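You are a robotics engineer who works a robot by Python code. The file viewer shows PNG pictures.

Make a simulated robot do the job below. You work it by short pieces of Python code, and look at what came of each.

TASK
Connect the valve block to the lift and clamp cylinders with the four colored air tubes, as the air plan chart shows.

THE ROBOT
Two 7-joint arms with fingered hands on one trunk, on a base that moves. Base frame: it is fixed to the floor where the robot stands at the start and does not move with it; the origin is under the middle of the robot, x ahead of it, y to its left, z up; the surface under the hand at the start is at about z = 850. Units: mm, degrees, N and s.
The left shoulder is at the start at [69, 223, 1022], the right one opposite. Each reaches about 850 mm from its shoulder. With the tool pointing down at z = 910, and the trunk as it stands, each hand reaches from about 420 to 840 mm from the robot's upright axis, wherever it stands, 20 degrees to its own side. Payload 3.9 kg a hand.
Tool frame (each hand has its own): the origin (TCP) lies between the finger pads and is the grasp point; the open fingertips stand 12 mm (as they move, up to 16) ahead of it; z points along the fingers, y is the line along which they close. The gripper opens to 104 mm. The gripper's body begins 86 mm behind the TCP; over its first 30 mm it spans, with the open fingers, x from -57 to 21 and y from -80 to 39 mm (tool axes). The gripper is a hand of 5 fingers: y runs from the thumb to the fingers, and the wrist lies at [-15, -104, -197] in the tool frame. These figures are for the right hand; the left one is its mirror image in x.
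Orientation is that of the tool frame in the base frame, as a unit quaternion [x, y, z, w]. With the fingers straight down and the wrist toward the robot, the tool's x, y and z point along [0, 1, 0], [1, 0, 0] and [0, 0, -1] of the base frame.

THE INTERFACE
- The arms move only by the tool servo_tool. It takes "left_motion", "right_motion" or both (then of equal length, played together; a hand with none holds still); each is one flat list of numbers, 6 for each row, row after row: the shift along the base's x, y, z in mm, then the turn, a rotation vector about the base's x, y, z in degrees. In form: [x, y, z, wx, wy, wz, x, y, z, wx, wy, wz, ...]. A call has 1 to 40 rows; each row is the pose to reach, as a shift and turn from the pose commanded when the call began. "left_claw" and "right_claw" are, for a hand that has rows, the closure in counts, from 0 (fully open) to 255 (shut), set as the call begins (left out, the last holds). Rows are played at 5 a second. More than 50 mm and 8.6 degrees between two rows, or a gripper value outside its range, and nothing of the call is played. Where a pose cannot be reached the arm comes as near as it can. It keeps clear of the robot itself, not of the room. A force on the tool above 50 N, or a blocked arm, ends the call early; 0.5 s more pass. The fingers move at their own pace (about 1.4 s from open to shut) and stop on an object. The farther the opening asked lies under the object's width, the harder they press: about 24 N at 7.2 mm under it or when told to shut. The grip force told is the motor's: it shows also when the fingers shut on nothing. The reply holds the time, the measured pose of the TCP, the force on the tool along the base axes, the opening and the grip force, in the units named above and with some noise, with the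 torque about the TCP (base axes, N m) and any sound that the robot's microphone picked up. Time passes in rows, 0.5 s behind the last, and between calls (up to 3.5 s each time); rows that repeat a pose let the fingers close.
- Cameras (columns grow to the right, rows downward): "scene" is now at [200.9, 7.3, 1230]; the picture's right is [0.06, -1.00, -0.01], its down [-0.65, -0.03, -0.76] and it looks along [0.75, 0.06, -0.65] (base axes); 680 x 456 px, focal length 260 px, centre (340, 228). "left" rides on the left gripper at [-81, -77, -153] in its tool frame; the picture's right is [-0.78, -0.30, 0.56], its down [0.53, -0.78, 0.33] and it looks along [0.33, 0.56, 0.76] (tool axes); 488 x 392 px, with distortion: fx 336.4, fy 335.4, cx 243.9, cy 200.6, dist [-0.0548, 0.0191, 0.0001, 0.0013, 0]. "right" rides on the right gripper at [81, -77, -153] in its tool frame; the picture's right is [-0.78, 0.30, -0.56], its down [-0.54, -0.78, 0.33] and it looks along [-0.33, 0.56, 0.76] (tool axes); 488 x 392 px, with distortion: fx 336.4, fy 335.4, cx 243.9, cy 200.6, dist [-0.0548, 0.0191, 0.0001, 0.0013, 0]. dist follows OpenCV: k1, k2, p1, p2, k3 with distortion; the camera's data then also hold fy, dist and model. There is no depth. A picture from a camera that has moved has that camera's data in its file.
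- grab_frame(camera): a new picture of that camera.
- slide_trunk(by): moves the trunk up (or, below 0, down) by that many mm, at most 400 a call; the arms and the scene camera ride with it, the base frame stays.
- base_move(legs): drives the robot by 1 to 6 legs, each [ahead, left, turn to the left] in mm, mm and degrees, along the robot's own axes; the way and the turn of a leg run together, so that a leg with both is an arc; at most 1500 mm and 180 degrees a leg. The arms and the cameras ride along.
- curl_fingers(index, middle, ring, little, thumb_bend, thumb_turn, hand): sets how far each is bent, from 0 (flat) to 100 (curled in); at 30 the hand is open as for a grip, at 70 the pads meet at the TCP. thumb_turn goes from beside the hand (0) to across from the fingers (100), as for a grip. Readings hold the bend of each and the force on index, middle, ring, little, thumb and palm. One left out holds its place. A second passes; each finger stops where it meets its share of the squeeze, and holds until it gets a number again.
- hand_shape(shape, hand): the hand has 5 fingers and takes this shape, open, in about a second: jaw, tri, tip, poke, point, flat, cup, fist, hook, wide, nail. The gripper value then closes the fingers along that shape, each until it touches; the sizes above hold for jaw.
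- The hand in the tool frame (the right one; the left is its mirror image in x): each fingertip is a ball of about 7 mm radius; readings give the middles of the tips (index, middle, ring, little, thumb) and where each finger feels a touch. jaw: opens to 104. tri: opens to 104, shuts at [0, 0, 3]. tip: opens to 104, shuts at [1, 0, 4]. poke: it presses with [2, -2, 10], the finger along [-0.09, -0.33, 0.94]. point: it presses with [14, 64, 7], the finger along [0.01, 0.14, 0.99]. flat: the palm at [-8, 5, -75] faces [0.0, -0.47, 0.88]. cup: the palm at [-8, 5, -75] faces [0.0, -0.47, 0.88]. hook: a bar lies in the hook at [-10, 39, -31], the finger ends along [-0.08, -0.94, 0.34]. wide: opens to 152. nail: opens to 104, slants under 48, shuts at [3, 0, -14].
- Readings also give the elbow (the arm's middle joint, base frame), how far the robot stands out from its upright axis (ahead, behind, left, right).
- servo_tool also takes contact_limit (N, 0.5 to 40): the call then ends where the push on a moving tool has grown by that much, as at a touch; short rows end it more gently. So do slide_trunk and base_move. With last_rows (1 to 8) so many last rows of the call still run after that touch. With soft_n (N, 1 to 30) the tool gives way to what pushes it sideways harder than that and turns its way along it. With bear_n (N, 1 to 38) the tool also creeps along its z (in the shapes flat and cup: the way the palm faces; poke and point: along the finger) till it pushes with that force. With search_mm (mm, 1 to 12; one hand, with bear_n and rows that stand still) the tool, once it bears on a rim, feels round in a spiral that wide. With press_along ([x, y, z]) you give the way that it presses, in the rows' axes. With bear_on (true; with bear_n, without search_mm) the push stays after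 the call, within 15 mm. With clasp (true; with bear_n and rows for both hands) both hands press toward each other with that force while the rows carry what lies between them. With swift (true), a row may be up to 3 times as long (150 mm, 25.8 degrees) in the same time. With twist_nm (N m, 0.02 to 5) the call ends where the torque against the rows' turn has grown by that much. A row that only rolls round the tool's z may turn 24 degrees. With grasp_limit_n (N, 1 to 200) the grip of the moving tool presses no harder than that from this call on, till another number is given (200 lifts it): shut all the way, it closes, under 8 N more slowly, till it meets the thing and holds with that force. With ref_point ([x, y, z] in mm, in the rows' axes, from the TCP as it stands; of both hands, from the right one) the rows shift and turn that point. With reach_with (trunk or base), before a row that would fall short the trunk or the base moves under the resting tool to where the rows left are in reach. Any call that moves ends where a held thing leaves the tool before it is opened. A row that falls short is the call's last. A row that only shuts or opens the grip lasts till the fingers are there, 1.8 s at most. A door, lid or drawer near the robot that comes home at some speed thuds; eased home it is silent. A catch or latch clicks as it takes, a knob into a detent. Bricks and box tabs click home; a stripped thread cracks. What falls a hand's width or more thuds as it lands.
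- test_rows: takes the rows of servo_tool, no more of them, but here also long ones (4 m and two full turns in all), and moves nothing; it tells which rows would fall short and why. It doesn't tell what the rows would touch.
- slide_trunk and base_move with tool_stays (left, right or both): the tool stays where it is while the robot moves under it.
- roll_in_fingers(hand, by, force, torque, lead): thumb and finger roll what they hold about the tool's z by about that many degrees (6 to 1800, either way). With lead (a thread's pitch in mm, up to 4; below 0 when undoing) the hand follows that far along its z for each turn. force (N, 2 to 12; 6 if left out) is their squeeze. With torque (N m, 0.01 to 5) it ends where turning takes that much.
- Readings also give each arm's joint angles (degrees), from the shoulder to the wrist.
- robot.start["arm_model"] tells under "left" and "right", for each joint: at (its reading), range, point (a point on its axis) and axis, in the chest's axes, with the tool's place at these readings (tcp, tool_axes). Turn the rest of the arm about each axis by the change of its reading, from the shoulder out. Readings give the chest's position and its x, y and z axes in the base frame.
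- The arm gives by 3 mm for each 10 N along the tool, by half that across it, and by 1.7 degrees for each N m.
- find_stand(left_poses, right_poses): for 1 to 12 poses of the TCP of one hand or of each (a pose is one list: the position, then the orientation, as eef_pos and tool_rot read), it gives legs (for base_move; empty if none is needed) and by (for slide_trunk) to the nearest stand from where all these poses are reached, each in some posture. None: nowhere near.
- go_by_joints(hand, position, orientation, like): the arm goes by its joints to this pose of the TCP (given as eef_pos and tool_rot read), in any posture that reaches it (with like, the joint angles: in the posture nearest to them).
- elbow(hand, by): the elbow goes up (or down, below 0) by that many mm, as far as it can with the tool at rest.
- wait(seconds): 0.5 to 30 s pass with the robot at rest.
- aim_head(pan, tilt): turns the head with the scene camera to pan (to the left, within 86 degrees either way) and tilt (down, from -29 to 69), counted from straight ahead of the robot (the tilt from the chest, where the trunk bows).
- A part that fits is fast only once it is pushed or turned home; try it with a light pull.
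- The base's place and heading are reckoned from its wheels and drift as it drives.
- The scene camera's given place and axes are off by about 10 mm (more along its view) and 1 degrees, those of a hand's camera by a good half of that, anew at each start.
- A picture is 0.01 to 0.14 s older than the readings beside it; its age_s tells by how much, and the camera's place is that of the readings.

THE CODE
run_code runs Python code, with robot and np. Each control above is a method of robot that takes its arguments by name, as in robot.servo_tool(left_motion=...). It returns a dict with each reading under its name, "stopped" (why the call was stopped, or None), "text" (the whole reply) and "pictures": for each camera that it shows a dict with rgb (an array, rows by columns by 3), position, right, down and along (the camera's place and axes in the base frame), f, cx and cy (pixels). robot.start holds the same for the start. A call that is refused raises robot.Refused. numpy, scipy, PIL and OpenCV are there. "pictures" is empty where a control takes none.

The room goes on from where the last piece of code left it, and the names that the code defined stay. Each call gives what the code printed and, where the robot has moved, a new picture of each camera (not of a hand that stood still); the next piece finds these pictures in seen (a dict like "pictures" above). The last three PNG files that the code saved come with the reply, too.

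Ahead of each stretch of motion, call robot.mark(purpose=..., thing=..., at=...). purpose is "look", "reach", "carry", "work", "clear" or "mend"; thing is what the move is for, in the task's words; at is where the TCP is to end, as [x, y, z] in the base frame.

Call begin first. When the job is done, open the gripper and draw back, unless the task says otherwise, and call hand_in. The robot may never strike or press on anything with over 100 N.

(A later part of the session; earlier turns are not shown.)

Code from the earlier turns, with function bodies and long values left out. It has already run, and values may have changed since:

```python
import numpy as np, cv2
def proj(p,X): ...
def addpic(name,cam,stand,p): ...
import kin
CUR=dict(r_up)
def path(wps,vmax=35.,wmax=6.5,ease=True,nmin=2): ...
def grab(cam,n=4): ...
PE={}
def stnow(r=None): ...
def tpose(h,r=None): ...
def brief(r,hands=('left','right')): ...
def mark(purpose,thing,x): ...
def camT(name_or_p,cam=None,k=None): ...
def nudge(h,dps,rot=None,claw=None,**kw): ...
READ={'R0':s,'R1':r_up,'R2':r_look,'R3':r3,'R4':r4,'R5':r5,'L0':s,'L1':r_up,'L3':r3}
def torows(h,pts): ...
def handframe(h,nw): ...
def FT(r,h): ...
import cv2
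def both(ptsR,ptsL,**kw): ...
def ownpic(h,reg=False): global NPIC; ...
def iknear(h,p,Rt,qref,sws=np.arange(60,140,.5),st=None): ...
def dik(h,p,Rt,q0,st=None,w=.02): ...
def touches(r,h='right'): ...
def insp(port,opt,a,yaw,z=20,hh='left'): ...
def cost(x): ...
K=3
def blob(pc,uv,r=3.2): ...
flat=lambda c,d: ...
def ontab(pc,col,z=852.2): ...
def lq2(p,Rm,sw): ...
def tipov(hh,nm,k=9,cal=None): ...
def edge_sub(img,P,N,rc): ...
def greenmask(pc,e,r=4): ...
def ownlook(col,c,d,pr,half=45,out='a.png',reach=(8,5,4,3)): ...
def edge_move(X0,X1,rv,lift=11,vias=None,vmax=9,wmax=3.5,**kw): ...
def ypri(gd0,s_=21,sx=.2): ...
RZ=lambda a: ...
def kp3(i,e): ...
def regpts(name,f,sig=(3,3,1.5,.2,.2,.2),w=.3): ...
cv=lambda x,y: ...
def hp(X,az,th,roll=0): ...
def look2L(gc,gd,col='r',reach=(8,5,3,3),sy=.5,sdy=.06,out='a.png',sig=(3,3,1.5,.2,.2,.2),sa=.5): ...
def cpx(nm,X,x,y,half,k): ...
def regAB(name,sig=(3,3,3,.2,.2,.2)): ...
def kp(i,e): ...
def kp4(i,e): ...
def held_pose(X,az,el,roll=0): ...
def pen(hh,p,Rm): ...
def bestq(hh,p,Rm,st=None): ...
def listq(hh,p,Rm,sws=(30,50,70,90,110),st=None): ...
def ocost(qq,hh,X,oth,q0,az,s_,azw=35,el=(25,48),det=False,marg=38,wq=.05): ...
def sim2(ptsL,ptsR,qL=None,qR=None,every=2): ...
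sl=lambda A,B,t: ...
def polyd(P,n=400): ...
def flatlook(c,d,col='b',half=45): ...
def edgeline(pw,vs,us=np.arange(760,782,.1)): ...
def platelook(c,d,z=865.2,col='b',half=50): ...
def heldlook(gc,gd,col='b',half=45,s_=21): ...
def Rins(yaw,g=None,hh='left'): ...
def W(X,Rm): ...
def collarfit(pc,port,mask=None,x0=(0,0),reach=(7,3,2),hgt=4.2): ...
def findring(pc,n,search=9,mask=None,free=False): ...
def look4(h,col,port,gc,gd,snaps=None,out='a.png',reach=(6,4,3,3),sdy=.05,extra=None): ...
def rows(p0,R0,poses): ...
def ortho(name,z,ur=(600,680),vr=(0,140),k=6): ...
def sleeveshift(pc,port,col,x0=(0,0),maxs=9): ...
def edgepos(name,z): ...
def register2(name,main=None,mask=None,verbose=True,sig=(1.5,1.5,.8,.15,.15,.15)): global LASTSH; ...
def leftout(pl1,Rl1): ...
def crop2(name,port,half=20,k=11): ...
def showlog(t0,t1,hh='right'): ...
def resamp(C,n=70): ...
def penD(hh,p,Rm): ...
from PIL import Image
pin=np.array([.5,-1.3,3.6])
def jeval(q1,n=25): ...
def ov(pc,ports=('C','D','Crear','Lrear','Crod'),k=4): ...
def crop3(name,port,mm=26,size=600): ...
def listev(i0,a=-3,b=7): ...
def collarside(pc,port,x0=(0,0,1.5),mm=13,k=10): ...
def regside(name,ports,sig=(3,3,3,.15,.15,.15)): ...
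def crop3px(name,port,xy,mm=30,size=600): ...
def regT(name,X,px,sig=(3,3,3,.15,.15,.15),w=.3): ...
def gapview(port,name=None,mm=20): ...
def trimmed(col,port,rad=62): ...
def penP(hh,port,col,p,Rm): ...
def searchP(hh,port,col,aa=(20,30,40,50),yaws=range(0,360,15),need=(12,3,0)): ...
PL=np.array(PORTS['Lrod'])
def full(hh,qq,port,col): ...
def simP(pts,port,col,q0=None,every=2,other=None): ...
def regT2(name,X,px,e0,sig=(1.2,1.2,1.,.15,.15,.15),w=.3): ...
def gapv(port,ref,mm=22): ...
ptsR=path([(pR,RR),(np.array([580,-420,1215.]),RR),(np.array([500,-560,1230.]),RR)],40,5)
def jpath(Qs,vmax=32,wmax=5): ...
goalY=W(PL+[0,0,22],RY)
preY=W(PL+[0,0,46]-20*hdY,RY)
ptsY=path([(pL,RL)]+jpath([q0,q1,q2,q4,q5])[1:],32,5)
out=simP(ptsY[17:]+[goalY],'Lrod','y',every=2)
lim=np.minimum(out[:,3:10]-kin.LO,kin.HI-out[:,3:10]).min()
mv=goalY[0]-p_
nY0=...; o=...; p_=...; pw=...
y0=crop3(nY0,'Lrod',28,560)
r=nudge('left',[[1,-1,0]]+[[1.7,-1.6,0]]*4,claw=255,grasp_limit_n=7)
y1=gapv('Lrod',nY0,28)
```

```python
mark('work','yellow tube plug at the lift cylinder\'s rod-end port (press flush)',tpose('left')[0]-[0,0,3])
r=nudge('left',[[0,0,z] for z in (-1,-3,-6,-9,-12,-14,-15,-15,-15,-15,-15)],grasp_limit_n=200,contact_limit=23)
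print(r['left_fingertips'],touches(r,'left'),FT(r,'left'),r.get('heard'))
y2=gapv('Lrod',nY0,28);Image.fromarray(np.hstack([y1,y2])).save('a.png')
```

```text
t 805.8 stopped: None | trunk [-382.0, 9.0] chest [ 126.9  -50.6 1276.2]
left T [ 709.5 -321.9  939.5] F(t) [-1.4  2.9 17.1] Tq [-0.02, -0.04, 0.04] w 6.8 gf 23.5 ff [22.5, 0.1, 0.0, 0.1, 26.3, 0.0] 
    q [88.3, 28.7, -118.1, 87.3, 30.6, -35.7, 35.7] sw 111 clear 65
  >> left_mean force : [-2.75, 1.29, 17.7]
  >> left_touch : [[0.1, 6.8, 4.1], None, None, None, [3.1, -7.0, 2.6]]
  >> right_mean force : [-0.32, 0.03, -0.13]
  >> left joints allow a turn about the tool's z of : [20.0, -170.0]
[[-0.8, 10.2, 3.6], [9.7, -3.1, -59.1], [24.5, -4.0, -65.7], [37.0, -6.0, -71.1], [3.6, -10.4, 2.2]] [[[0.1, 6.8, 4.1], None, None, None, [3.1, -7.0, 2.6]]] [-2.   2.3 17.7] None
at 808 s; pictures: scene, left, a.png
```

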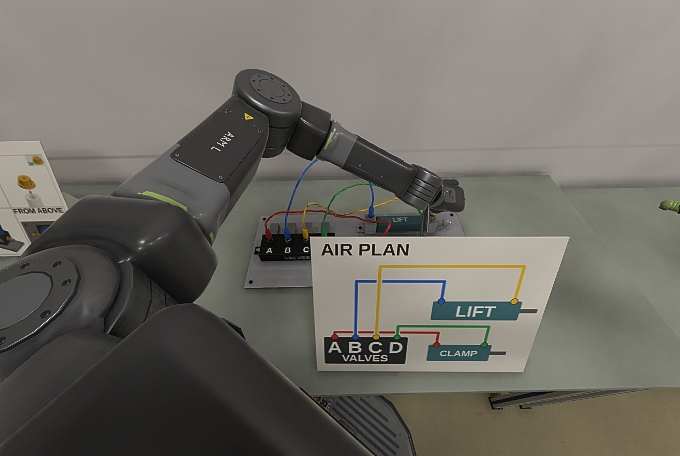

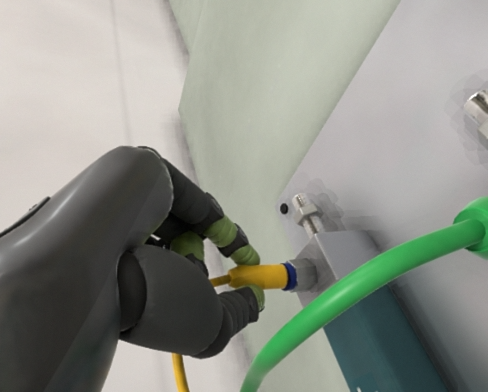

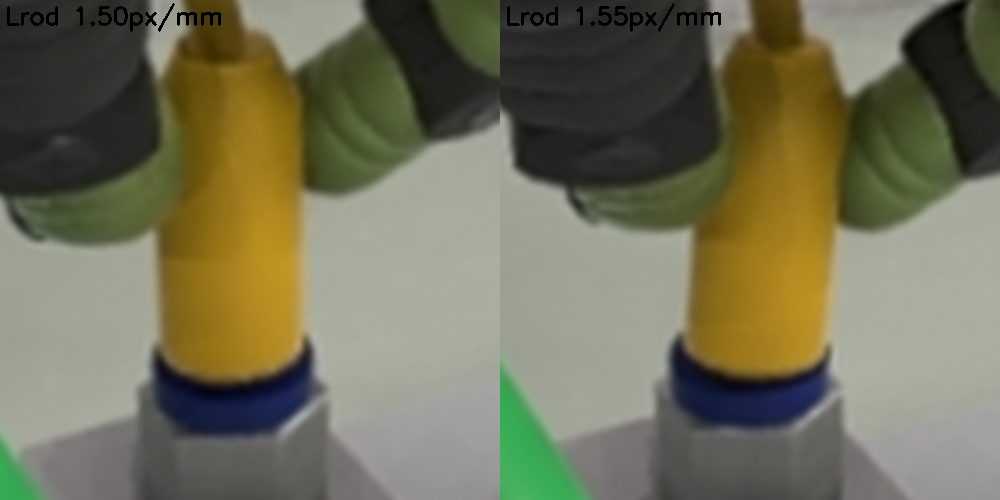

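```python
r=nudge('left',[[-.2,1,-1.5],[-.4,2,-3],[-.5,2.8,-4.5],[-.5,3,-5.5]]+[[-.5,3,-5.5]]*5,contact_limit=9)
print(r['left_fingertips'],touches(r,'left'),FT(r,'left'),r.get('heard'))
y3=gapv('Lrod',nY0,28);Image.fromarray(np.hstack([y1,y2,y3])).save('a.png')
```

```text
t 811.8 stopped: None | trunk [-389.0, 2.0] chest [ 126.3  -50.9 1276.2]
left T [ 708.3 -321.2  936.8] F(t) [-2.7 -0.6 20.7] Tq [-0.1, -0.08, 0.06] w 6.7 gf 23.9 ff [24.1, 0.0, 0.1, 0.0, 25.3, 0.0] 
    q [87.5, 29.1, -117.7, 87.5, 29.2, -35.7, 36.3] sw 111 clear 64
  >> left_mean force : [-2.57, -0.86, 20.38]
  >> left_touch : [[-1.0, 6.0, 4.5], None, None, None, [6.1, -5.8, 0.8]]
  >> right_mean force : [-0.19, -0.1, -0.04]
  >> left joints allow a turn about the tool's z of : [20.0, -170.0]
[[-0.8, 10.2, 3.6], [9.7, -3.1, -59.1], [24.5, -4.0, -65.7], [37.0, -6.0, -71.1], [7.0, -11.2, 2.2]] [[[-1.0, 6.0, 4.5], None, None, None, [6.1, -5.8, 0.8]]] [-2.7  0.3 20.4] None
at 814 s; pictures: scene, left, a.png
```

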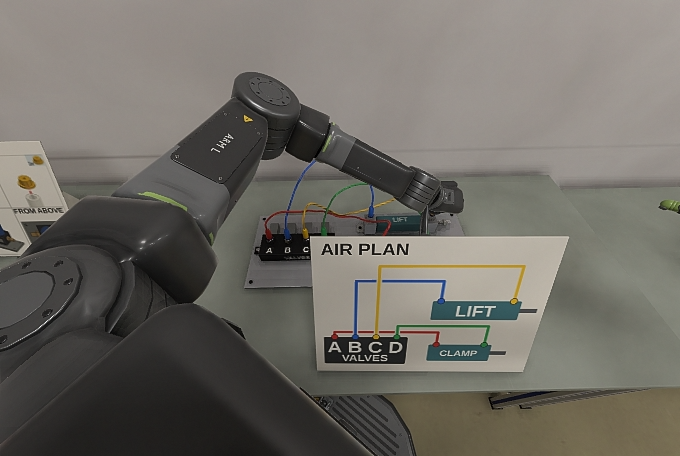

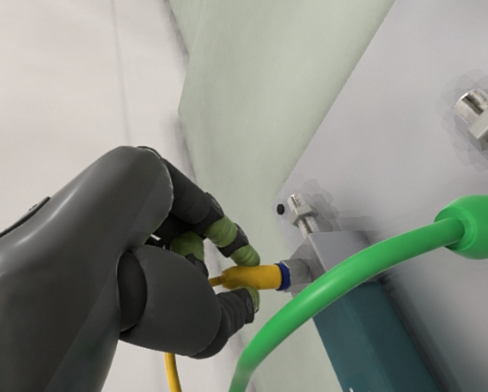

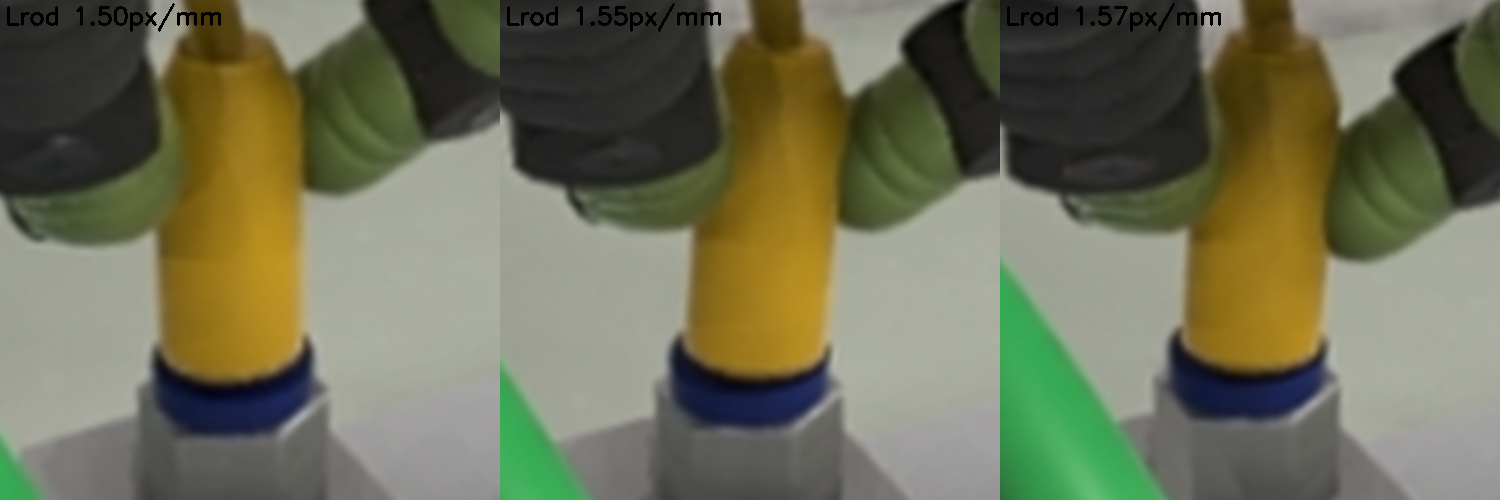

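```python
r=nudge('left',[[-.1,.6,-1.5],[-.2,1.2,-3],[-.3,1.8,-4.5],[-.3,2,-6]]+[[-.3,2,-6]]*4,contact_limit=8)
print(r['left_fingertips'],touches(r,'left'),FT(r,'left'),r.get('heard'))
y4=gapv('Lrod',nY0,28);Image.fromarray(np.hstack([y1,y3,y4])).save('a.png')
```

```text
t 817.7 stopped: None | trunk [-389.0, 2.0] chest [ 125.9  -51.1 1274.3]
left T [ 707.  -320.1  934.4] F(t) [-2.8 -0.7 20.5] Tq [-0.12, -0.13, 0.03] w 6.4 gf 24.5 ff [25.2, 0.0, 0.0, 0.1, 24.5, 0.1] 
    q [86.7, 29.4, -117.3, 87.5, 28.0, -35.5, 36.7] sw 111 clear 64
  >> left_mean force : [-2.69, -2.36, 22.08]
  >> left_touch : [[-0.2, 6.1, 4.0], None, None, None, [8.7, -6.0, 1.3]]
  >> right_mean force : [-0.04, 0.22, 0.12]
  >> left joints allow a turn about the tool's z of : [20.0, -170.0]
[[-0.8, 10.2, 3.6], [9.7, -3.1, -59.1], [24.5, -4.0, -65.7], [37.0, -6.0, -71.1], [9.1, -10.2, 0.1]] [[[-0.2, 6.1, 4.0], None, None, None, [8.7, -6.0, 1.3]]] [-3.4 -1.1 22.1] None
at 820 s; pictures: scene, left, a.png
```

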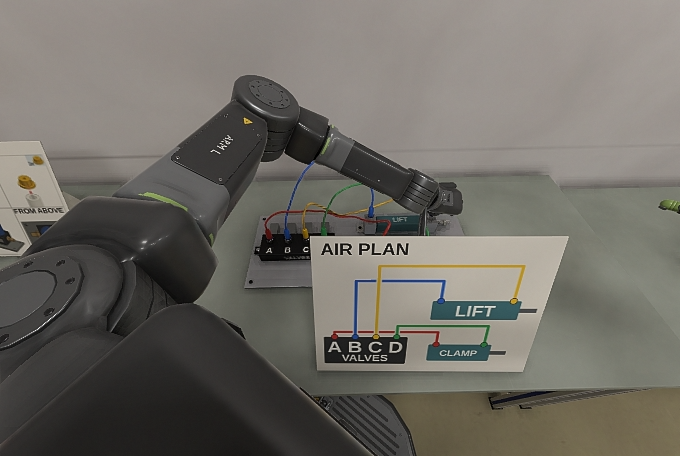

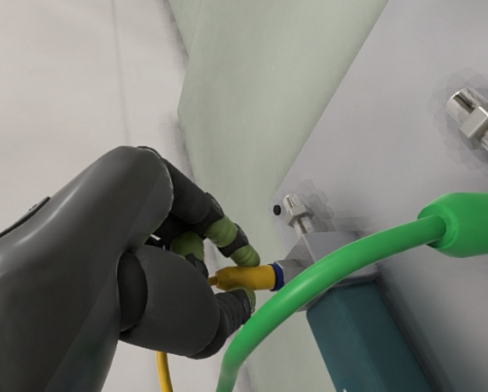

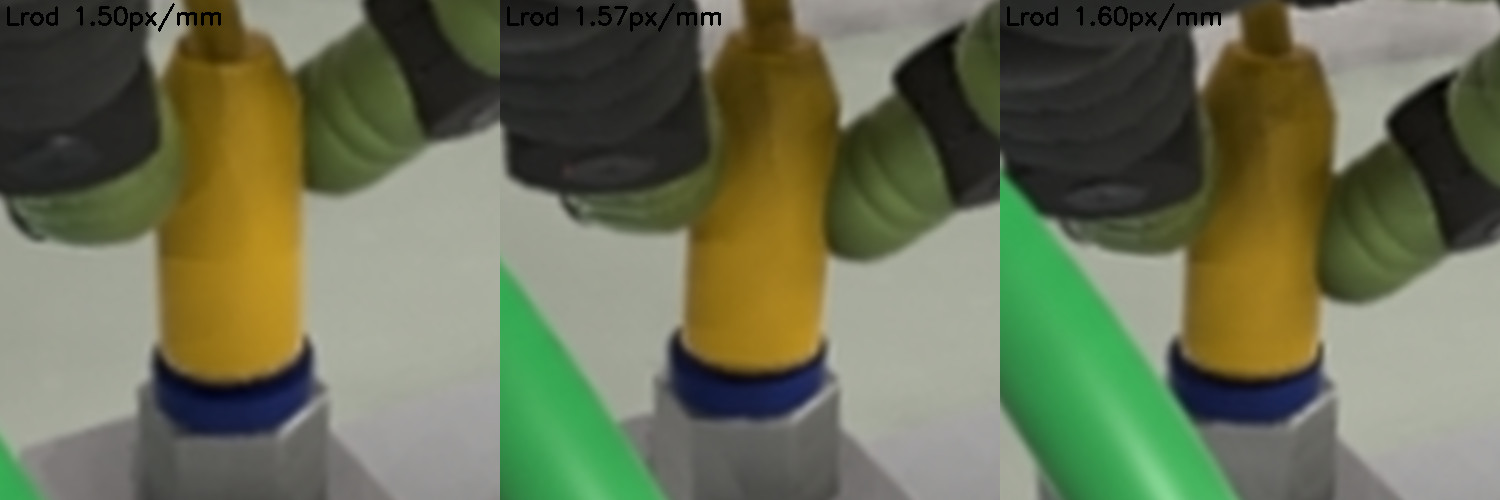

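```python
r=nudge('left',[[0,0,z] for z in (3,7,11,12)]);print(FT(r,'left'),r.get('heard'))
mark('clear','yellow tube plug at the lift cylinder\'s rod-end port',preY[0])
r=nudge('left',[[0,-1,2],[0,-2,4],[-3,-2.5,9],[-10,-3,18],[-16,-3,26],[-18,-3,29],[-18,-3,29]],claw=184);print(FT(r,'left'),r.get('heard'))
addpic('wS5','left',K,grab('left',12));READ['wS5']=CUR;PE['wS5']=PE['wS4'].copy()
Image.fromarray(np.hstack([crop3('wS4','Lrod',30),crop3('wS5','Lrod',30)])).save('a.png')
```

```text
t 822.8 stopped: None | trunk [-389.0, 2.0] chest [ 127.6  -52.7 1273.2]
left T [ 707.2 -320.9  934.6] F(t) [-3.5 -4.5  6.7] Tq [-0.15, -0.05, -0.04] w 6.5 gf 24.6 ff [26.7, 0.1, 0.0, 0.0, 22.8, 0.0] 
    q [87.5, 29.6, -117.6, 88.2, 29.4, -35.6, 35.8] sw 111 clear 64
  >> left_touch : [[0.1, 6.8, 4.3], None, None, None, [6.5, -6.5, 0.9]]
  >> left joints allow a turn about the tool's z of : [20.0, -180.0]
[-3.5 -4.5  6.7] None
t 824.8 stopped: None | trunk [-389.0, 2.0] chest [ 131.6  -53.2 1274.7]
left T [ 691.8 -318.3  960.1] F(t) [-0.9  0.5  0.4] Tq [0.0, -0.03, -0.01] w 30.5 gf 0.0 ff [0.0, 0.0, 0.0, 0.0, 0.0, 0.0] 
    q [90.8, 30.2, -117.1, 93.3, 32.5, -40.0, 35.0] sw 110 clear 52
  >> left joints allow a turn about the tool's z of : [20.0, -190.0]
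[-0.9  0.5  0.4] None
at 829 s; pictures: scene, left, a.png
```

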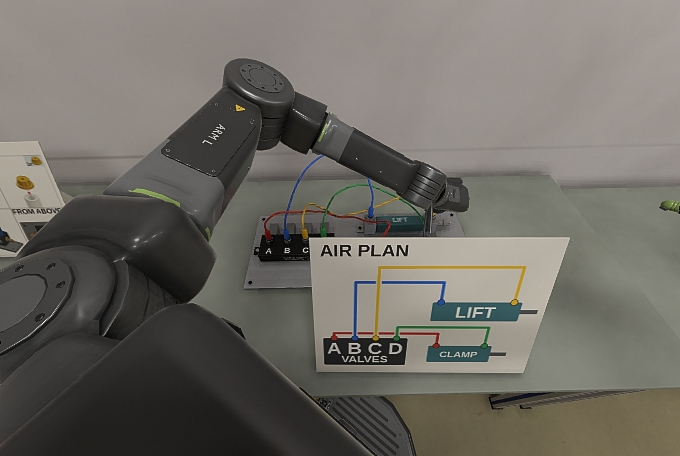

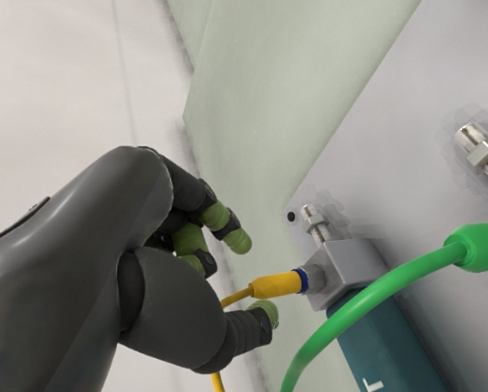

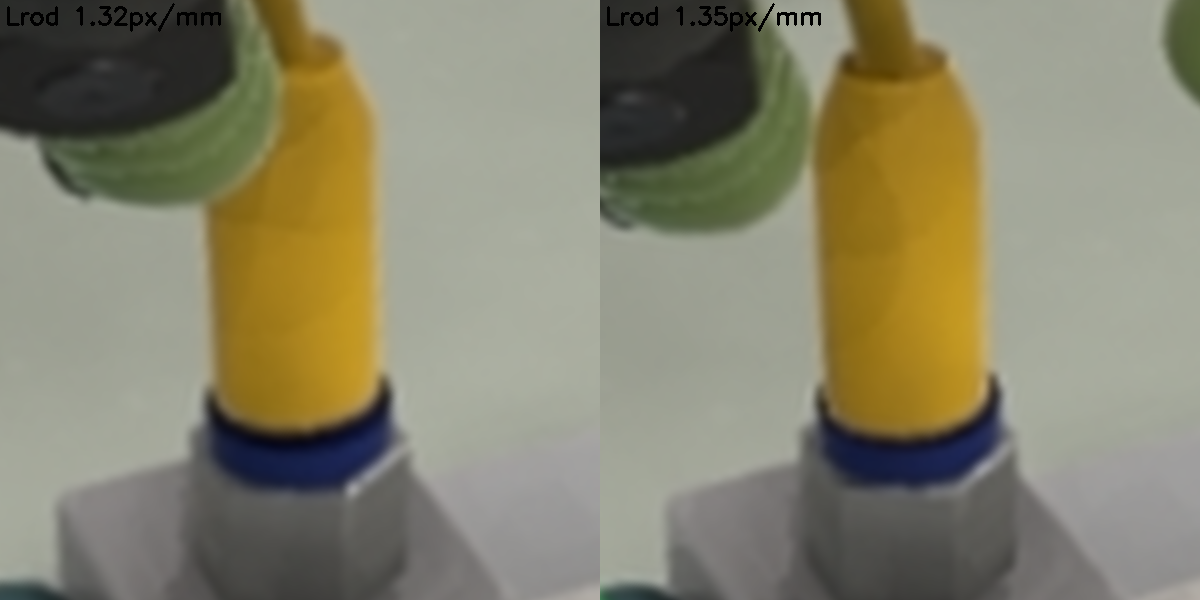

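```python
np.set_printoptions(precision=0);stn=stnow();pL,RL=tpose('left');q0=np.array(CUR['left_joint angles'])
q1=dik('left',np.array([700,-322,1000.]),RL,q0,stn);q2=dik('left',np.array([712,-318,1065.]),RL,q1,stn)
_,RE=insp('A','a',40,335)
for X,sw in (((720,120,1170),80),((700,200,1150),70),((730,170,1160),60)):
    qe,_=iknear('left',np.array(X,float),RE,np.array([20,70,-40,110,20,-20,0.]),sws=np.array([sw,sw+.1]),st=stn);print(X,sw,qe)
for qe in ([45,85,-70,100,20,-20,10],[30,80,-60,100,25,-25,5],[10,70,-40,105,25,-30,0]):
    qe=np.array(qe,float);p_,R_=kin.fk('left',qe,stn)[3:5];print('end',p_,R_[:,2].round(2).tolist())
    ptsE=path([(pL,RL)]+jpath([q0,q1,q2,qe])[1:],40,6);out=simP(ptsE,'Lrod','y',every=3)
```

```text
(720, 120, 1170) 80 [-78.  65.  89. 112. -52.  54.  71.]
(700, 200, 1150) 70 [-65.  55.  83. 107. -53.  70.  63.]
(730, 170, 1160) 60 [-46.  60.  73. 105. -63.  74.  72.]
end [858.  73. 979.] [0.72, 0.18, -0.67]
x y z | q | sw | armbig armtube big low r y g b other
[[ 695. -320.  977.   93.   30. -117.   94.   36.  -40.   33.  111.   59.   98.   47.   78.   79.   15.   23.  127.  272.]
 [ 723. -304. 1069.  106.   35. -118.   96.   52.  -38.   21.  113.  129.  185.   58.  159.  129.   86.   98.  138.  262.]
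 [ 790. -214. 1054.  100.   54. -116.   99.   41.  -27.   24.  107.  155.  130.  113.  118.  101.  101.   80.   41.  330.]
 [ 832. -113. 1019.   93.   66. -113.   99.   28.  -23.   28.  105.  159.   92.  100.  104.   96.   89.   63.    2.  330.]
 [ 853.   -4.  991.   88.   77. -113.  100.   16.  -20.   28.  108.  183.   69.   84.   66.   27.   30.   66.   -3.  330.]
 [ 858.   73.  979.   87.   85. -115.  100.   12.  -19.   21.  110.  201.   90.   82.   50.   12.   66.  116.   15.  330.]
 [ 858.   73.  979.   87.   85. -115.  100.   12.  -19.   21.  110.  201.   90.   82.   50.   12.   66.  116.   15.  330.]]
rows 16 min [ 59.  69.  36.  50.  11.  15.  23. -12. 246.] margin [ 64.  53.  29.  44. 112.  75. 139.] end q [  87.   85. -115.  100.   12.  -19.   21.  110.]
end [815.  68. 905.] [0.61, 0.23, -0.76]
x y z | q | sw | armbig armtube big low r y g b other
[[ 696. -321.  977.   93.   30. -117.   94.   36.  -40.   33.  111.   59.   99.   47.   78.   79.   15.   23.  127.  271.]
 [ 724. -303. 1068.  106.   35. -119.   96.   52.  -38.   20.  113.  128.  184.   58.  159.  127.   85.   97.  136.  264.]
 [ 776. -212. 1023.   97.   53. -117.   99.   40.  -26.   24.  108.  141.  115.  104.   86.   78.   67.   48.   22.  330.]
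 [ 805. -114.  969.   88.   64. -115.   99.   27.  -24.   29.  108.  140.   69.  123.   71.   75.   73.   18.  -14.  330.]
 [ 816.   -8.  926.   82.   74. -115.  100.   17.  -23.   30.  112.  161.   30.  114.   20.   -5.   -2.   32.  -33.  330.]
 [ 815.   68.  905.   80.   80. -117.  100.   12.  -22.   26.  116.  185.   39.  118.    3.  -12.   42.   86.    0.  330.]
 [ 815.   68.  905.   80.   80. -117.  100.   12.  -22.   26.  116.  185.   39.  118.    3.  -12.   42.   86.    0.  330.]]
rows 16 min [ 59.  30.  36.   1. -13.  -2.  14. -33. 246.] margin [ 64.  53.  28.  44. 112.  75. 139.] end q [  80.   80. -117.  100.   12.  -22.   26.  116.]
end [748.   8. 861.] [0.54, 0.14, -0.83]
x y z | q | sw | armbig armtube big low r y g b other
[[ 695. -320.  977.   93.   30. -117.   94.   35.  -40.   33.  111.   59.   98.   47.   77.   79.   15.   23.  127.  272.]
 [ 718. -308. 1068.  106.   34. -119.   96.   52.  -38.   20.  113.  125.  184.   53.  155.  129.   85.   97.  142.  256.]
 [ 734. -248. 1018.   94.   50. -113.  102.   37.  -26.   26.  106.  117.  123.   73.   85.   67.   42.   45.   54.  330.]
 [ 752. -159.  950.   81.   61. -109.  103.   22.  -24.   33.  105.  105.   71.  102.   18.   44.   22.    4.   -6.  330.]
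 [ 755.  -62.  893.   72.   70. -108.  104.   10.  -25.   38.  110.  118.   19.  122.   27.  -11.  -22.  -18.    8.  330.]
 [ 748.    8.  861.   67.   75. -109.  105.    3.  -25.   39.  115.  138.   -4.  140.   -1.  -32.  -20.   27.  -32.  330.]
 [ 748.    8.  861.   67.   75. -109.  105.    3.  -25.   39.  115.  138.   -4.  140.   -1.  -32.  -20.   27.  -32.  330.]]
rows 16 min [ 59.  -4.  37.  -1. -32. -35. -18. -32. 246.] margin [ 64.  53.  28.  39. 112.  75. 133.] end q [  67.   75. -109.  105.    3.  -25.   39.  115.]
at 829 s; pictures: none, as the robot has not moved
```

```python
for a_,yaw,Xe in ((25,305,(700,60,1170)),(20,320,(740,60,1170)),(15,310,(720,100,1180)),(10,320,(760,100,1170))):
    _,RE=insp('A','a',a_,yaw)
    wps=[(pL,RL),(np.array([700,-322,1000.]),RL),(np.array([715,-315,1075.]),sl(RL,RE,.05)),(np.array([735,-230,1145.]),sl(RL,RE,.45)),(np.array([730,-90,1170.]),sl(RL,RE,.8)),(np.array(Xe,float),RE)]
    ptsE=path(wps,40,6);print(a_,yaw,Xe);out=simP(ptsE,'Lrod','y',every=3)
```

```text
25 305 (700, 60, 1170)
x y z | q | sw | armbig armtube big low r y g b other
[[ 695. -321.  977.   93.   30. -117.   94.   36.  -40.   33.  111.   59.   99.   47.   77.   79.   15.   23.  127.  271.]
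 [ 716. -314. 1080.  107.   35. -119.   97.   52.  -37.   19.  113.  130.  192.   57.  164.  136.   97.  110.  151.  250.]
 [ 733. -259. 1133.  118.   48. -128.  105.   59.  -20.   -3.  114.  173.  207.  101.  190.  155.  151.  155.  135.  302.]
 [ 734. -168. 1161.  148.   50. -169.  111.   54.   15.   -8.  132.  196.  215.  132.  196.  176.  176.  173.  115.  330.]
 [ 726.  -54. 1170.  168.   55. -199.  108.   37.   43.  -11.  136.  208.  224.  174.  194.  156.  188.  173.  136.  330.]
 [ 704.   47. 1170.  182.   54. -222.  104.   31.   64.  -20.  141.  212.  265.  170.  211.  175.  182.  197.  144.  330.]
 [ 700.   60. 1170.  183.   54. -225.  103.   30.   66.  -21.  142.  213.  270.  172.  216.  173.  184.  203.  148.  330.]]
rows 17 min [ 59.  99.  37.  77.  79.  15.  23. 115. 250.] margin [-13.  53. -78.  33.  99.  49. 139.] end q [ 183.   54. -225.  103.   30.   66.  -21.  142.]
20 320 (740, 60, 1170)
x y z | q | sw | armbig armtube big low r y g b other
[[ 695. -321.  977.   93.   30. -117.   94.   36.  -40.   33.  111.   59.   99.   47.   78.   79.   16.   23.  127.  271.]
 [ 717. -313. 1081.  107.   35. -118.   97.   51.  -38.   20.  113.  128.  192.   55.  165.  137.   98.  111.  152.  250.]
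 [ 735. -243. 1140.  116.   52. -123.  110.   46.  -26.    5.  110.  161.  215.   93.  190.  154.  159.  162.  132.  314.]
 [ 731. -134. 1167.  151.   68. -163.  119.   51.   -2.  -17.  113.  171.  216.  111.  196.  163.  169.  171.  117.  330.]
 [ 733.  -19. 1170.  186.   61. -213.  116.   43.   31.  -22.  128.  218.  227.  168.  178.  144.  184.  175.  134.  330.]
 [ 740.   60. 1170.  191.   58. -229.  107.   38.   51.  -25.  136.  218.  253.  198.  194.  175.  186.  202.  140.  330.]
 [ 740.   60. 1170.  191.   58. -229.  107.   38.   51.  -25.  136.  218.  253.  198.  194.  175.  186.  202.  140.  330.]]
rows 16 min [ 59.  99.  37.  78.  79.  16.  23. 117. 249.] margin [-21.  53. -82.  24. 113.  64. 139.] end q [ 191.   58. -229.  107.   38.   51.  -25.  136.]
15 310 (720, 100, 1180)
x y z | q | sw | armbig armtube big low r y g b other
[[ 695. -321.  977.   93.   30. -117.   94.   36.  -40.   33.  111.   59.   99.   47.   78.   79.   15.   23.  127.  271.]
 [ 716. -313. 1081.  107.   35. -118.   97.   50.  -37.   20.  113.  128.  191.   55.  164.  135.   98.  110.  151.  250.]
 [ 733. -260. 1132.  114.   50. -122.  107.   45.  -24.    7.  110.  157.  206.   90.  182.  143.  150.  153.  134.  301.]
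 [ 733. -170. 1160.  137.   66. -149.  115.   42.   -1.   -8.  113.  168.  203.  114.  184.  160.  160.  156.  114.  330.]
 [ 728.  -56. 1173.  181.   68. -202.  114.   32.   30.  -14.  121.  218.  208.  165.  171.  132.  165.  175.  133.  330.]
 [ 722.   60. 1179.  195.   61. -230.  105.   31.   59.  -24.  133.  218.  257.  188.  197.  179.  193.  210.  152.  330.]
 [ 720.  100. 1180.  197.   60. -237.   99.   30.   69.  -26.  136.  218.  279.  206.  219.  183.  205.  232.  164.  330.]]
rows 18 min [ 59.  99.  37.  78.  79.  15.  23. 114. 249.] margin [-27.  53. -90.  28. 114.  46. 139.] end q [ 197.   60. -237.   99.   30.   69.  -26.  136.]
10 320 (760, 100, 1170)
x y z | q | sw | armbig armtube big low r y g b other
[[ 695. -321.  977.   93.   30. -117.   94.   36.  -40.   33.  111.   59.   98.   47.   77.   79.   15.   23.  127.  271.]
 [ 716. -314. 1080.  106.   34. -118.   98.   49.  -39.   22.  113.  125.  190.   53.  163.  135.   97.  109.  151.  249.]
 [ 733. -258. 1133.  111.   50. -119.  110.   37.  -31.   13.  108.  146.  211.   81.  176.  138.  151.  154.  135.  301.]
 [ 732. -163. 1162.  121.   73. -129.  120.   31.  -14.   -5.  102.  145.  205.   96.  178.  159.  158.  154.  115.  330.]
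 [ 732.  -50. 1170.  195.   73. -214.  120.   43.   18.  -30.  114.  193.  199.  157.  157.  117.  150.  171.  122.  330.]
 [ 750.   61. 1170.  200.   64. -235.  107.   40.   50.  -33.  130.  218.  233.  190.  171.  154.  182.  199.  138.  330.]
 [ 760.  100. 1170.  200.   65. -239.   99.   38.   59.  -33.  133.  218.  255.  180.  193.  174.  193.  220.  149.  330.]]
rows 18 min [ 59.  98.  37.  77.  79.  15.  23. 115. 249.] margin [-30.  53. -92.  22. 115.  56. 139.] end q [ 200.   65. -239.   99.   38.   59.  -33.  133.]
at 829 s; pictures: none, as the robot has not moved
```

```python
qm=np.array([90,56,-101,109,1,-21,34.])
for qe in ([85,100,-88,112,0,0,20],[85,105,-85,115,0,5,10],[85,110,-83,115,0,10,10],[80,100,-78,118,0,5,10]):
    qe=np.array(qe,float);p_,R_=kin.fk('left',qe,stn)[3:5];print('end',p_,R_[:,2].round(2).tolist())
    ptsE=path([(pL,RL)]+jpath([q0,q1,q2,(qm+[8,0,-8,0,15,0,0]),qe])[1:],40,6);out=simP(ptsE,'Lrod','y',every=3)
```

```text
end [ 839.   37. 1224.] [0.95, -0.2, -0.25]
x y z | q | sw | armbig armtube big low r y g b other
[[ 696. -321.  977.   93.   30. -117.   94.   36.  -40.   33.  111.   59.   99.   47.   78.   79.   15.   23.  127.  271.]
 [ 714. -312. 1070.  104.   35. -117.   98.   48.  -38.   24.  111.  120.  181.   50.  154.  130.   87.   99.  145.  254.]
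 [ 716. -296. 1106.   98.   49. -109.  106.   27.  -28.   29.  102.  121.  177.   59.  154.  114.  118.  124.  136.  272.]
 [ 763. -212. 1147.   92.   67. -101.  110.   13.  -15.   28.   96.  146.  176.  104.  170.  138.  172.  145.  101.  330.]
 [ 808. -110. 1180.   89.   82.  -96.  112.    4.   -7.   27.   94.  182.  171.  139.  172.  140.  139.  141.  110.  330.]
 [ 834.   -1. 1212.   86.   95.  -90.  112.    1.   -2.   21.   93.  218.  210.  115.  186.  143.  164.  193.  129.  330.]
 [ 839.   37. 1224.   85.  100.  -88.  112.   -0.   -0.   20.   92.  218.  231.  111.  192.  154.  185.  219.  147.  330.]]
rows 18 min [ 59.  99.  36.  78.  79.  15.  23.  99. 246.] margin [ 66.  47.  29.  32. 115.  75. 139.] end q [ 85. 100. -88. 112.  -0.  -0.  20.  92.]
end [ 817.   50. 1258.] [0.96, -0.24, -0.1]
x y z | q | sw | armbig armtube big low r y g b other
[[ 695. -320.  976.   93.   30. -117.   94.   35.  -40.   33.  111.   59.   98.   47.   77.   79.   15.   22.  127.  272.]
 [ 715. -312. 1069.  105.   35. -117.   97.   49.  -39.   24.  112.  121.  182.   50.  154.  131.   86.   98.  145.  253.]
 [ 720. -297. 1103.   98.   48. -110.  105.   28.  -29.   28.  103.  122.  176.   60.  154.  113.  115.  122.  136.  273.]
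 [ 751. -220. 1148.   93.   66. -102.  111.   14.  -15.   28.   96.  142.  178.   97.  169.  136.  171.  150.  107.  330.]
 [ 789. -122. 1189.   91.   82.  -97.  114.    4.   -6.   25.   94.  175.  178.  134.  175.  145.  144.  145.  119.  330.]
 [ 812.  -20. 1229.   87.   96.  -90.  115.   -1.    1.   18.   92.  218.  217.  136.  191.  148.  169.  196.  136.  330.]
 [ 817.   50. 1258.   86.  105.  -86.  115.   -5.    5.   15.   90.  218.  255.  131.  210.  176.  214.  250.  176.  330.]
 [ 817.   50. 1258.   86.  105.  -86.  115.   -5.    5.   15.   90.  218.  255.  131.  210.  176.  214.  250.  176.  330.]]
rows 19 min [ 59.  98.  37.  77.  79.  15.  22. 106. 247.] margin [ 65.  42.  29.  29. 115.  75. 139.] end q [ 86. 105. -86. 115.  -5.   5.  15.  90.]
end [ 808.   81. 1277.] [0.97, -0.25, -0.07]
x y z | q | sw | armbig armtube big low r y g b other
[[ 695. -320.  976.   93.   30. -117.   94.   35.  -40.   33.  111.   59.   98.   47.   77.   79.   15.   22.  127.  272.]
 [ 715. -312. 1068.  105.   35. -117.   97.   49.  -39.   24.  112.  121.  181.   50.  154.  131.   86.   98.  145.  253.]
 [ 719. -297. 1103.   98.   48. -110.  105.   28.  -29.   28.  103.  121.  176.   60.  154.  113.  115.  122.  136.  273.]
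 [ 751. -221. 1148.   93.   66. -102.  111.   14.  -15.   28.   96.  143.  178.   96.  170.  137.  171.  152.  108.  330.]
 [ 787. -124. 1190.   91.   82.  -96.  113.    6.   -5.   25.   93.  177.  179.  132.  178.  149.  148.  149.  120.  330.]
 [ 807.  -23. 1231.   89.   96.  -91.  115.   -1.    3.   21.   91.  218.  220.  140.  195.  152.  173.  199.  141.  330.]
 [ 809.   69. 1272.   88.  108.  -86.  115.   -7.    9.   18.   89.  218.  271.  140.  223.  191.  234.  271.  196.  330.]
 [ 808.   81. 1277.   88.  110.  -85.  115.   -8.   10.   17.   89.  218.  278.  141.  229.  199.  243.  282.  205.  330.]]
rows 20 min [ 59.  98.  37.  77.  79.  15.  22. 107. 247.] margin [ 65.  37.  29.  29. 115.  75. 139.] end q [ 88. 110. -85. 115.  -8.  10.  17.  89.]
end [ 790.  -15. 1275.] [0.92, -0.38, -0.07]
x y z | q | sw | armbig armtube big low r y g b other
[[ 695. -320.  976.   93.   30. -117.   94.   35.  -40.   33.  111.   59.   98.   47.   77.   79.   15.   22.  127.  272.]
 [ 716. -312. 1068.  105.   35. -117.   97.   50.  -39.   24.  112.  121.  182.   50.  154.  132.   85.   98.  145.  253.]
 [ 724. -296. 1103.   99.   48. -110.  105.   29.  -29.   28.  103.  124.  177.   63.  154.  113.  115.  123.  134.  277.]
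 [ 743. -224. 1151.   92.   66. -101.  112.   13.  -14.   28.   96.  140.  181.   92.  169.  137.  172.  154.  113.  330.]
 [ 772. -132. 1205.   89.   83.  -93.  116.    2.   -4.   25.   92.  172.  187.  128.  183.  154.  153.  154.  137.  330.]
 [ 788.  -43. 1257.   85.   96.  -84.  118.   -8.    3.   21.   90.  218.  232.  158.  207.  164.  183.  205.  152.  330.]
 [ 790.  -15. 1275.   85.  100.  -82.  118.  -10.    5.   20.   89.  218.  252.  156.  220.  178.  202.  230.  168.  330.]]
rows 18 min [ 59.  98.  37.  77.  79.  15.  22. 113. 247.] margin [ 65.  47.  29.  26. 114.  75. 139.] end q [ 85. 100. -82. 118. -10.   5.  20.  89.]
at 829 s; pictures: none, as the robot has not moved
```

```python
np.set_printoptions(precision=1)
qe=np.array([85,105,-86,116,0,5,10.]);ptsE=path([(pL,RL)]+jpath([q0,q1,q2,(qm+[8,0,-8,0,15,0,0]),qe])[1:],40,6)
mark('clear','valve block, cylinders and tubes',ptsE[-1][0])
r=robot.servo_tool(left_motion=torows('left',ptsE[:4]));brief(r,['left'])
if r['stopped'] is None:
    r=robot.servo_tool(left_motion=torows('left',ptsE[4:]+[ptsE[-1]]),left_claw=0,grasp_limit_n=200);brief(r)
sc_=grab('scene',8)['rgb'];Image.fromarray(cv2.resize(sc_[120:400,200:620],None,fx=4.5,fy=4.5,interpolation=cv2.INTER_CUBIC)).save('a.png')
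rc_=grab('right',8)['rgb'];Image.fromarray(cv2.resize(rc_[:230,70:440][::-1,::-1],None,fx=5,fy=5,interpolation=cv2.INTER_CUBIC)).save('b.png')
```

```text
t 830.4 stopped: None | trunk [-389.0, 2.0] chest [ 130.3  -51.9 1275.9]
left T [ 717.3 -313.9 1068. ] F(t) [-0.5  0.6  0.5] Tq [-0.04, 0.0, -0.01] w 30.5 gf 0.0 ff [0.0, 0.0, 0.0, 0.0, 0.0, 0.0] 
    q [104.9, 34.7, -118.6, 96.8, 48.5, -36.9, 24.7] sw 113 clear 120
  >> left joints allow a turn about the tool's z of : [10.0, -170.0]
t 834.5 stopped: None | trunk [-389.0, 2.0] chest [ 129.3  -48.9 1276.4]
left T [ 809.8   45.6 1250.3] F(t) [0.2 0.5 0.6] Tq [-0.02, -0.01, -0.02] w 91.6 gf 0.2 ff [0.0, 0.1, 0.0, 0.0, 0.1, 0.2] 
    q [88.4, 105.1, -89.0, 116.2, -4.7, 4.9, 14.3] sw 91 clear 222
right T [ 498.5 -556.3 1228.1] F(t) [-1.6  0.7  1. ] Tq [-0.02, -0.02, 0.0] w 93.5 gf 0.0 ff [0.0, 0.0, 0.0, 0.0, 0.1, 0.1] 
    q [83.7, 52.3, -68.8, 75.6, -47.3, 74.5, -10.7] sw 75 clear 300
  >> left joints allow a turn about the tool's z of : [0.0, 0.0]
at 841 s; pictures: scene, left, a.png, b.png
```

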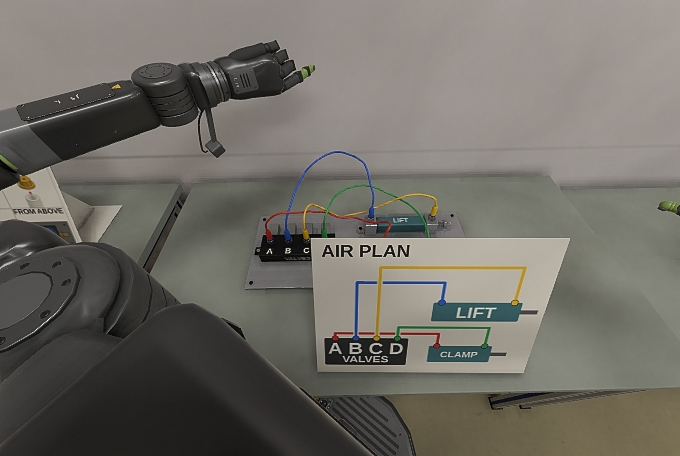

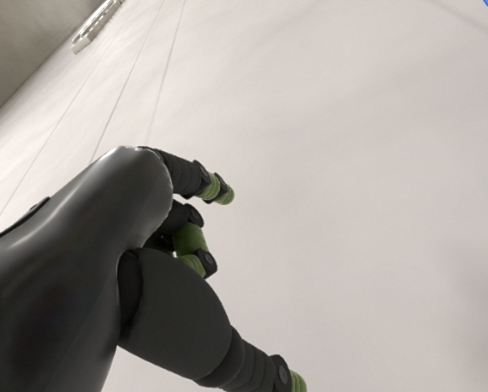

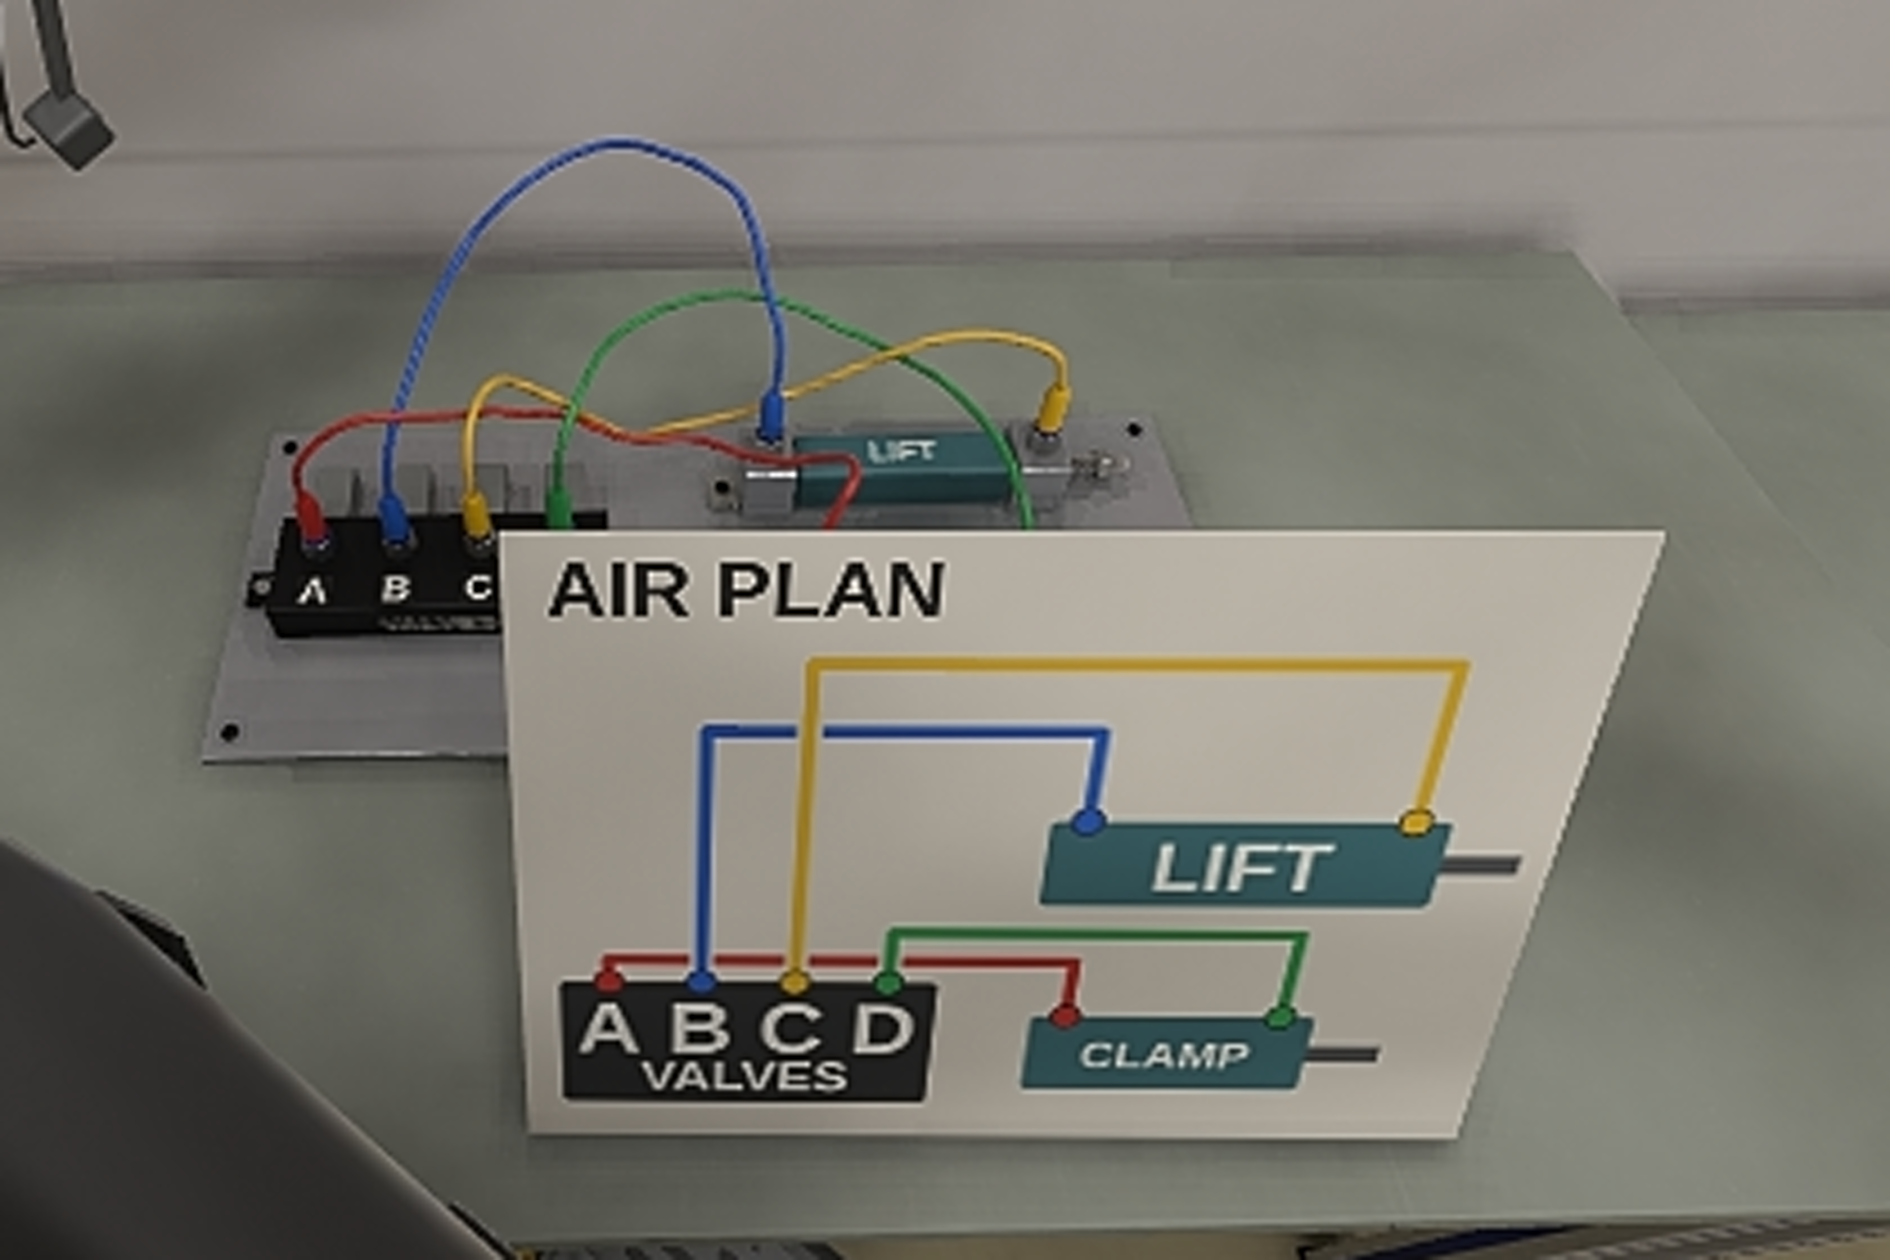

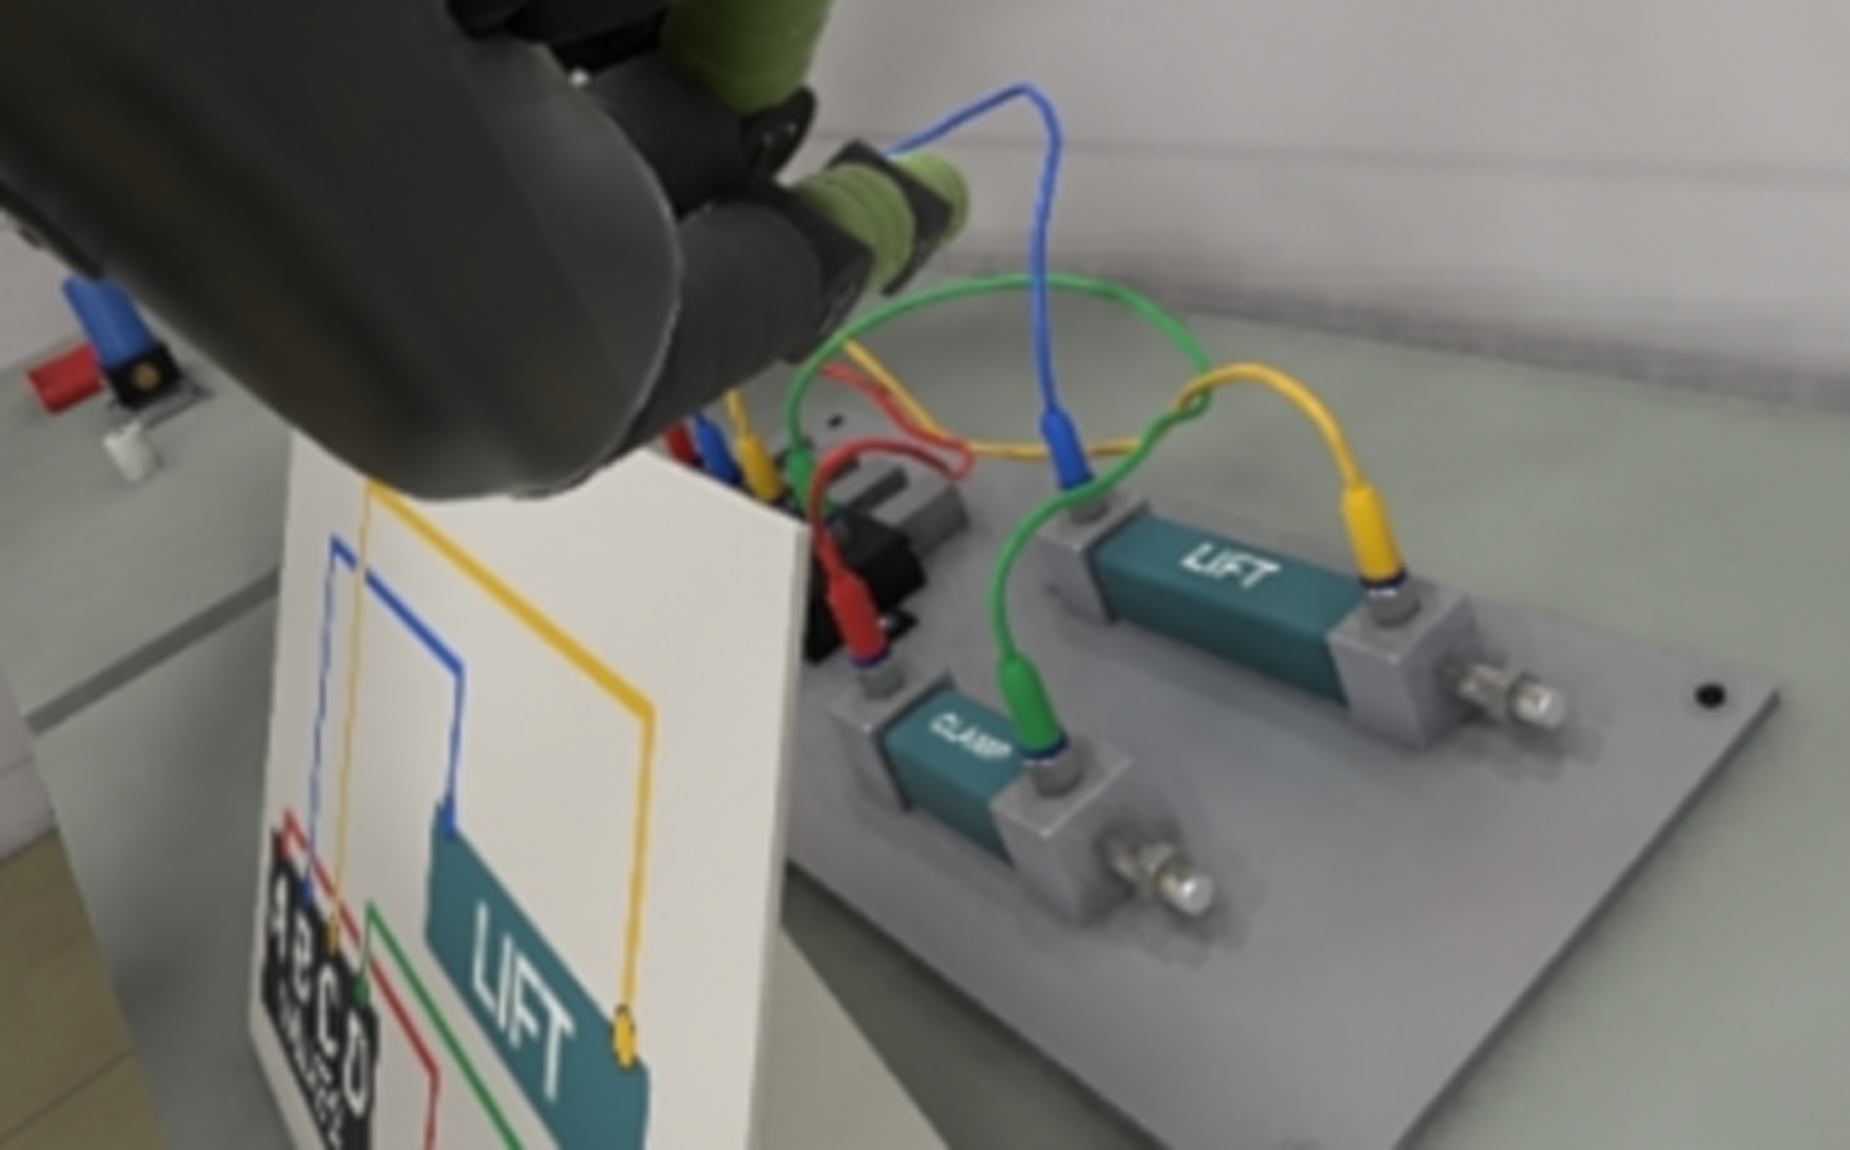

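Request:
hand_in()

```text
Handed in.
```

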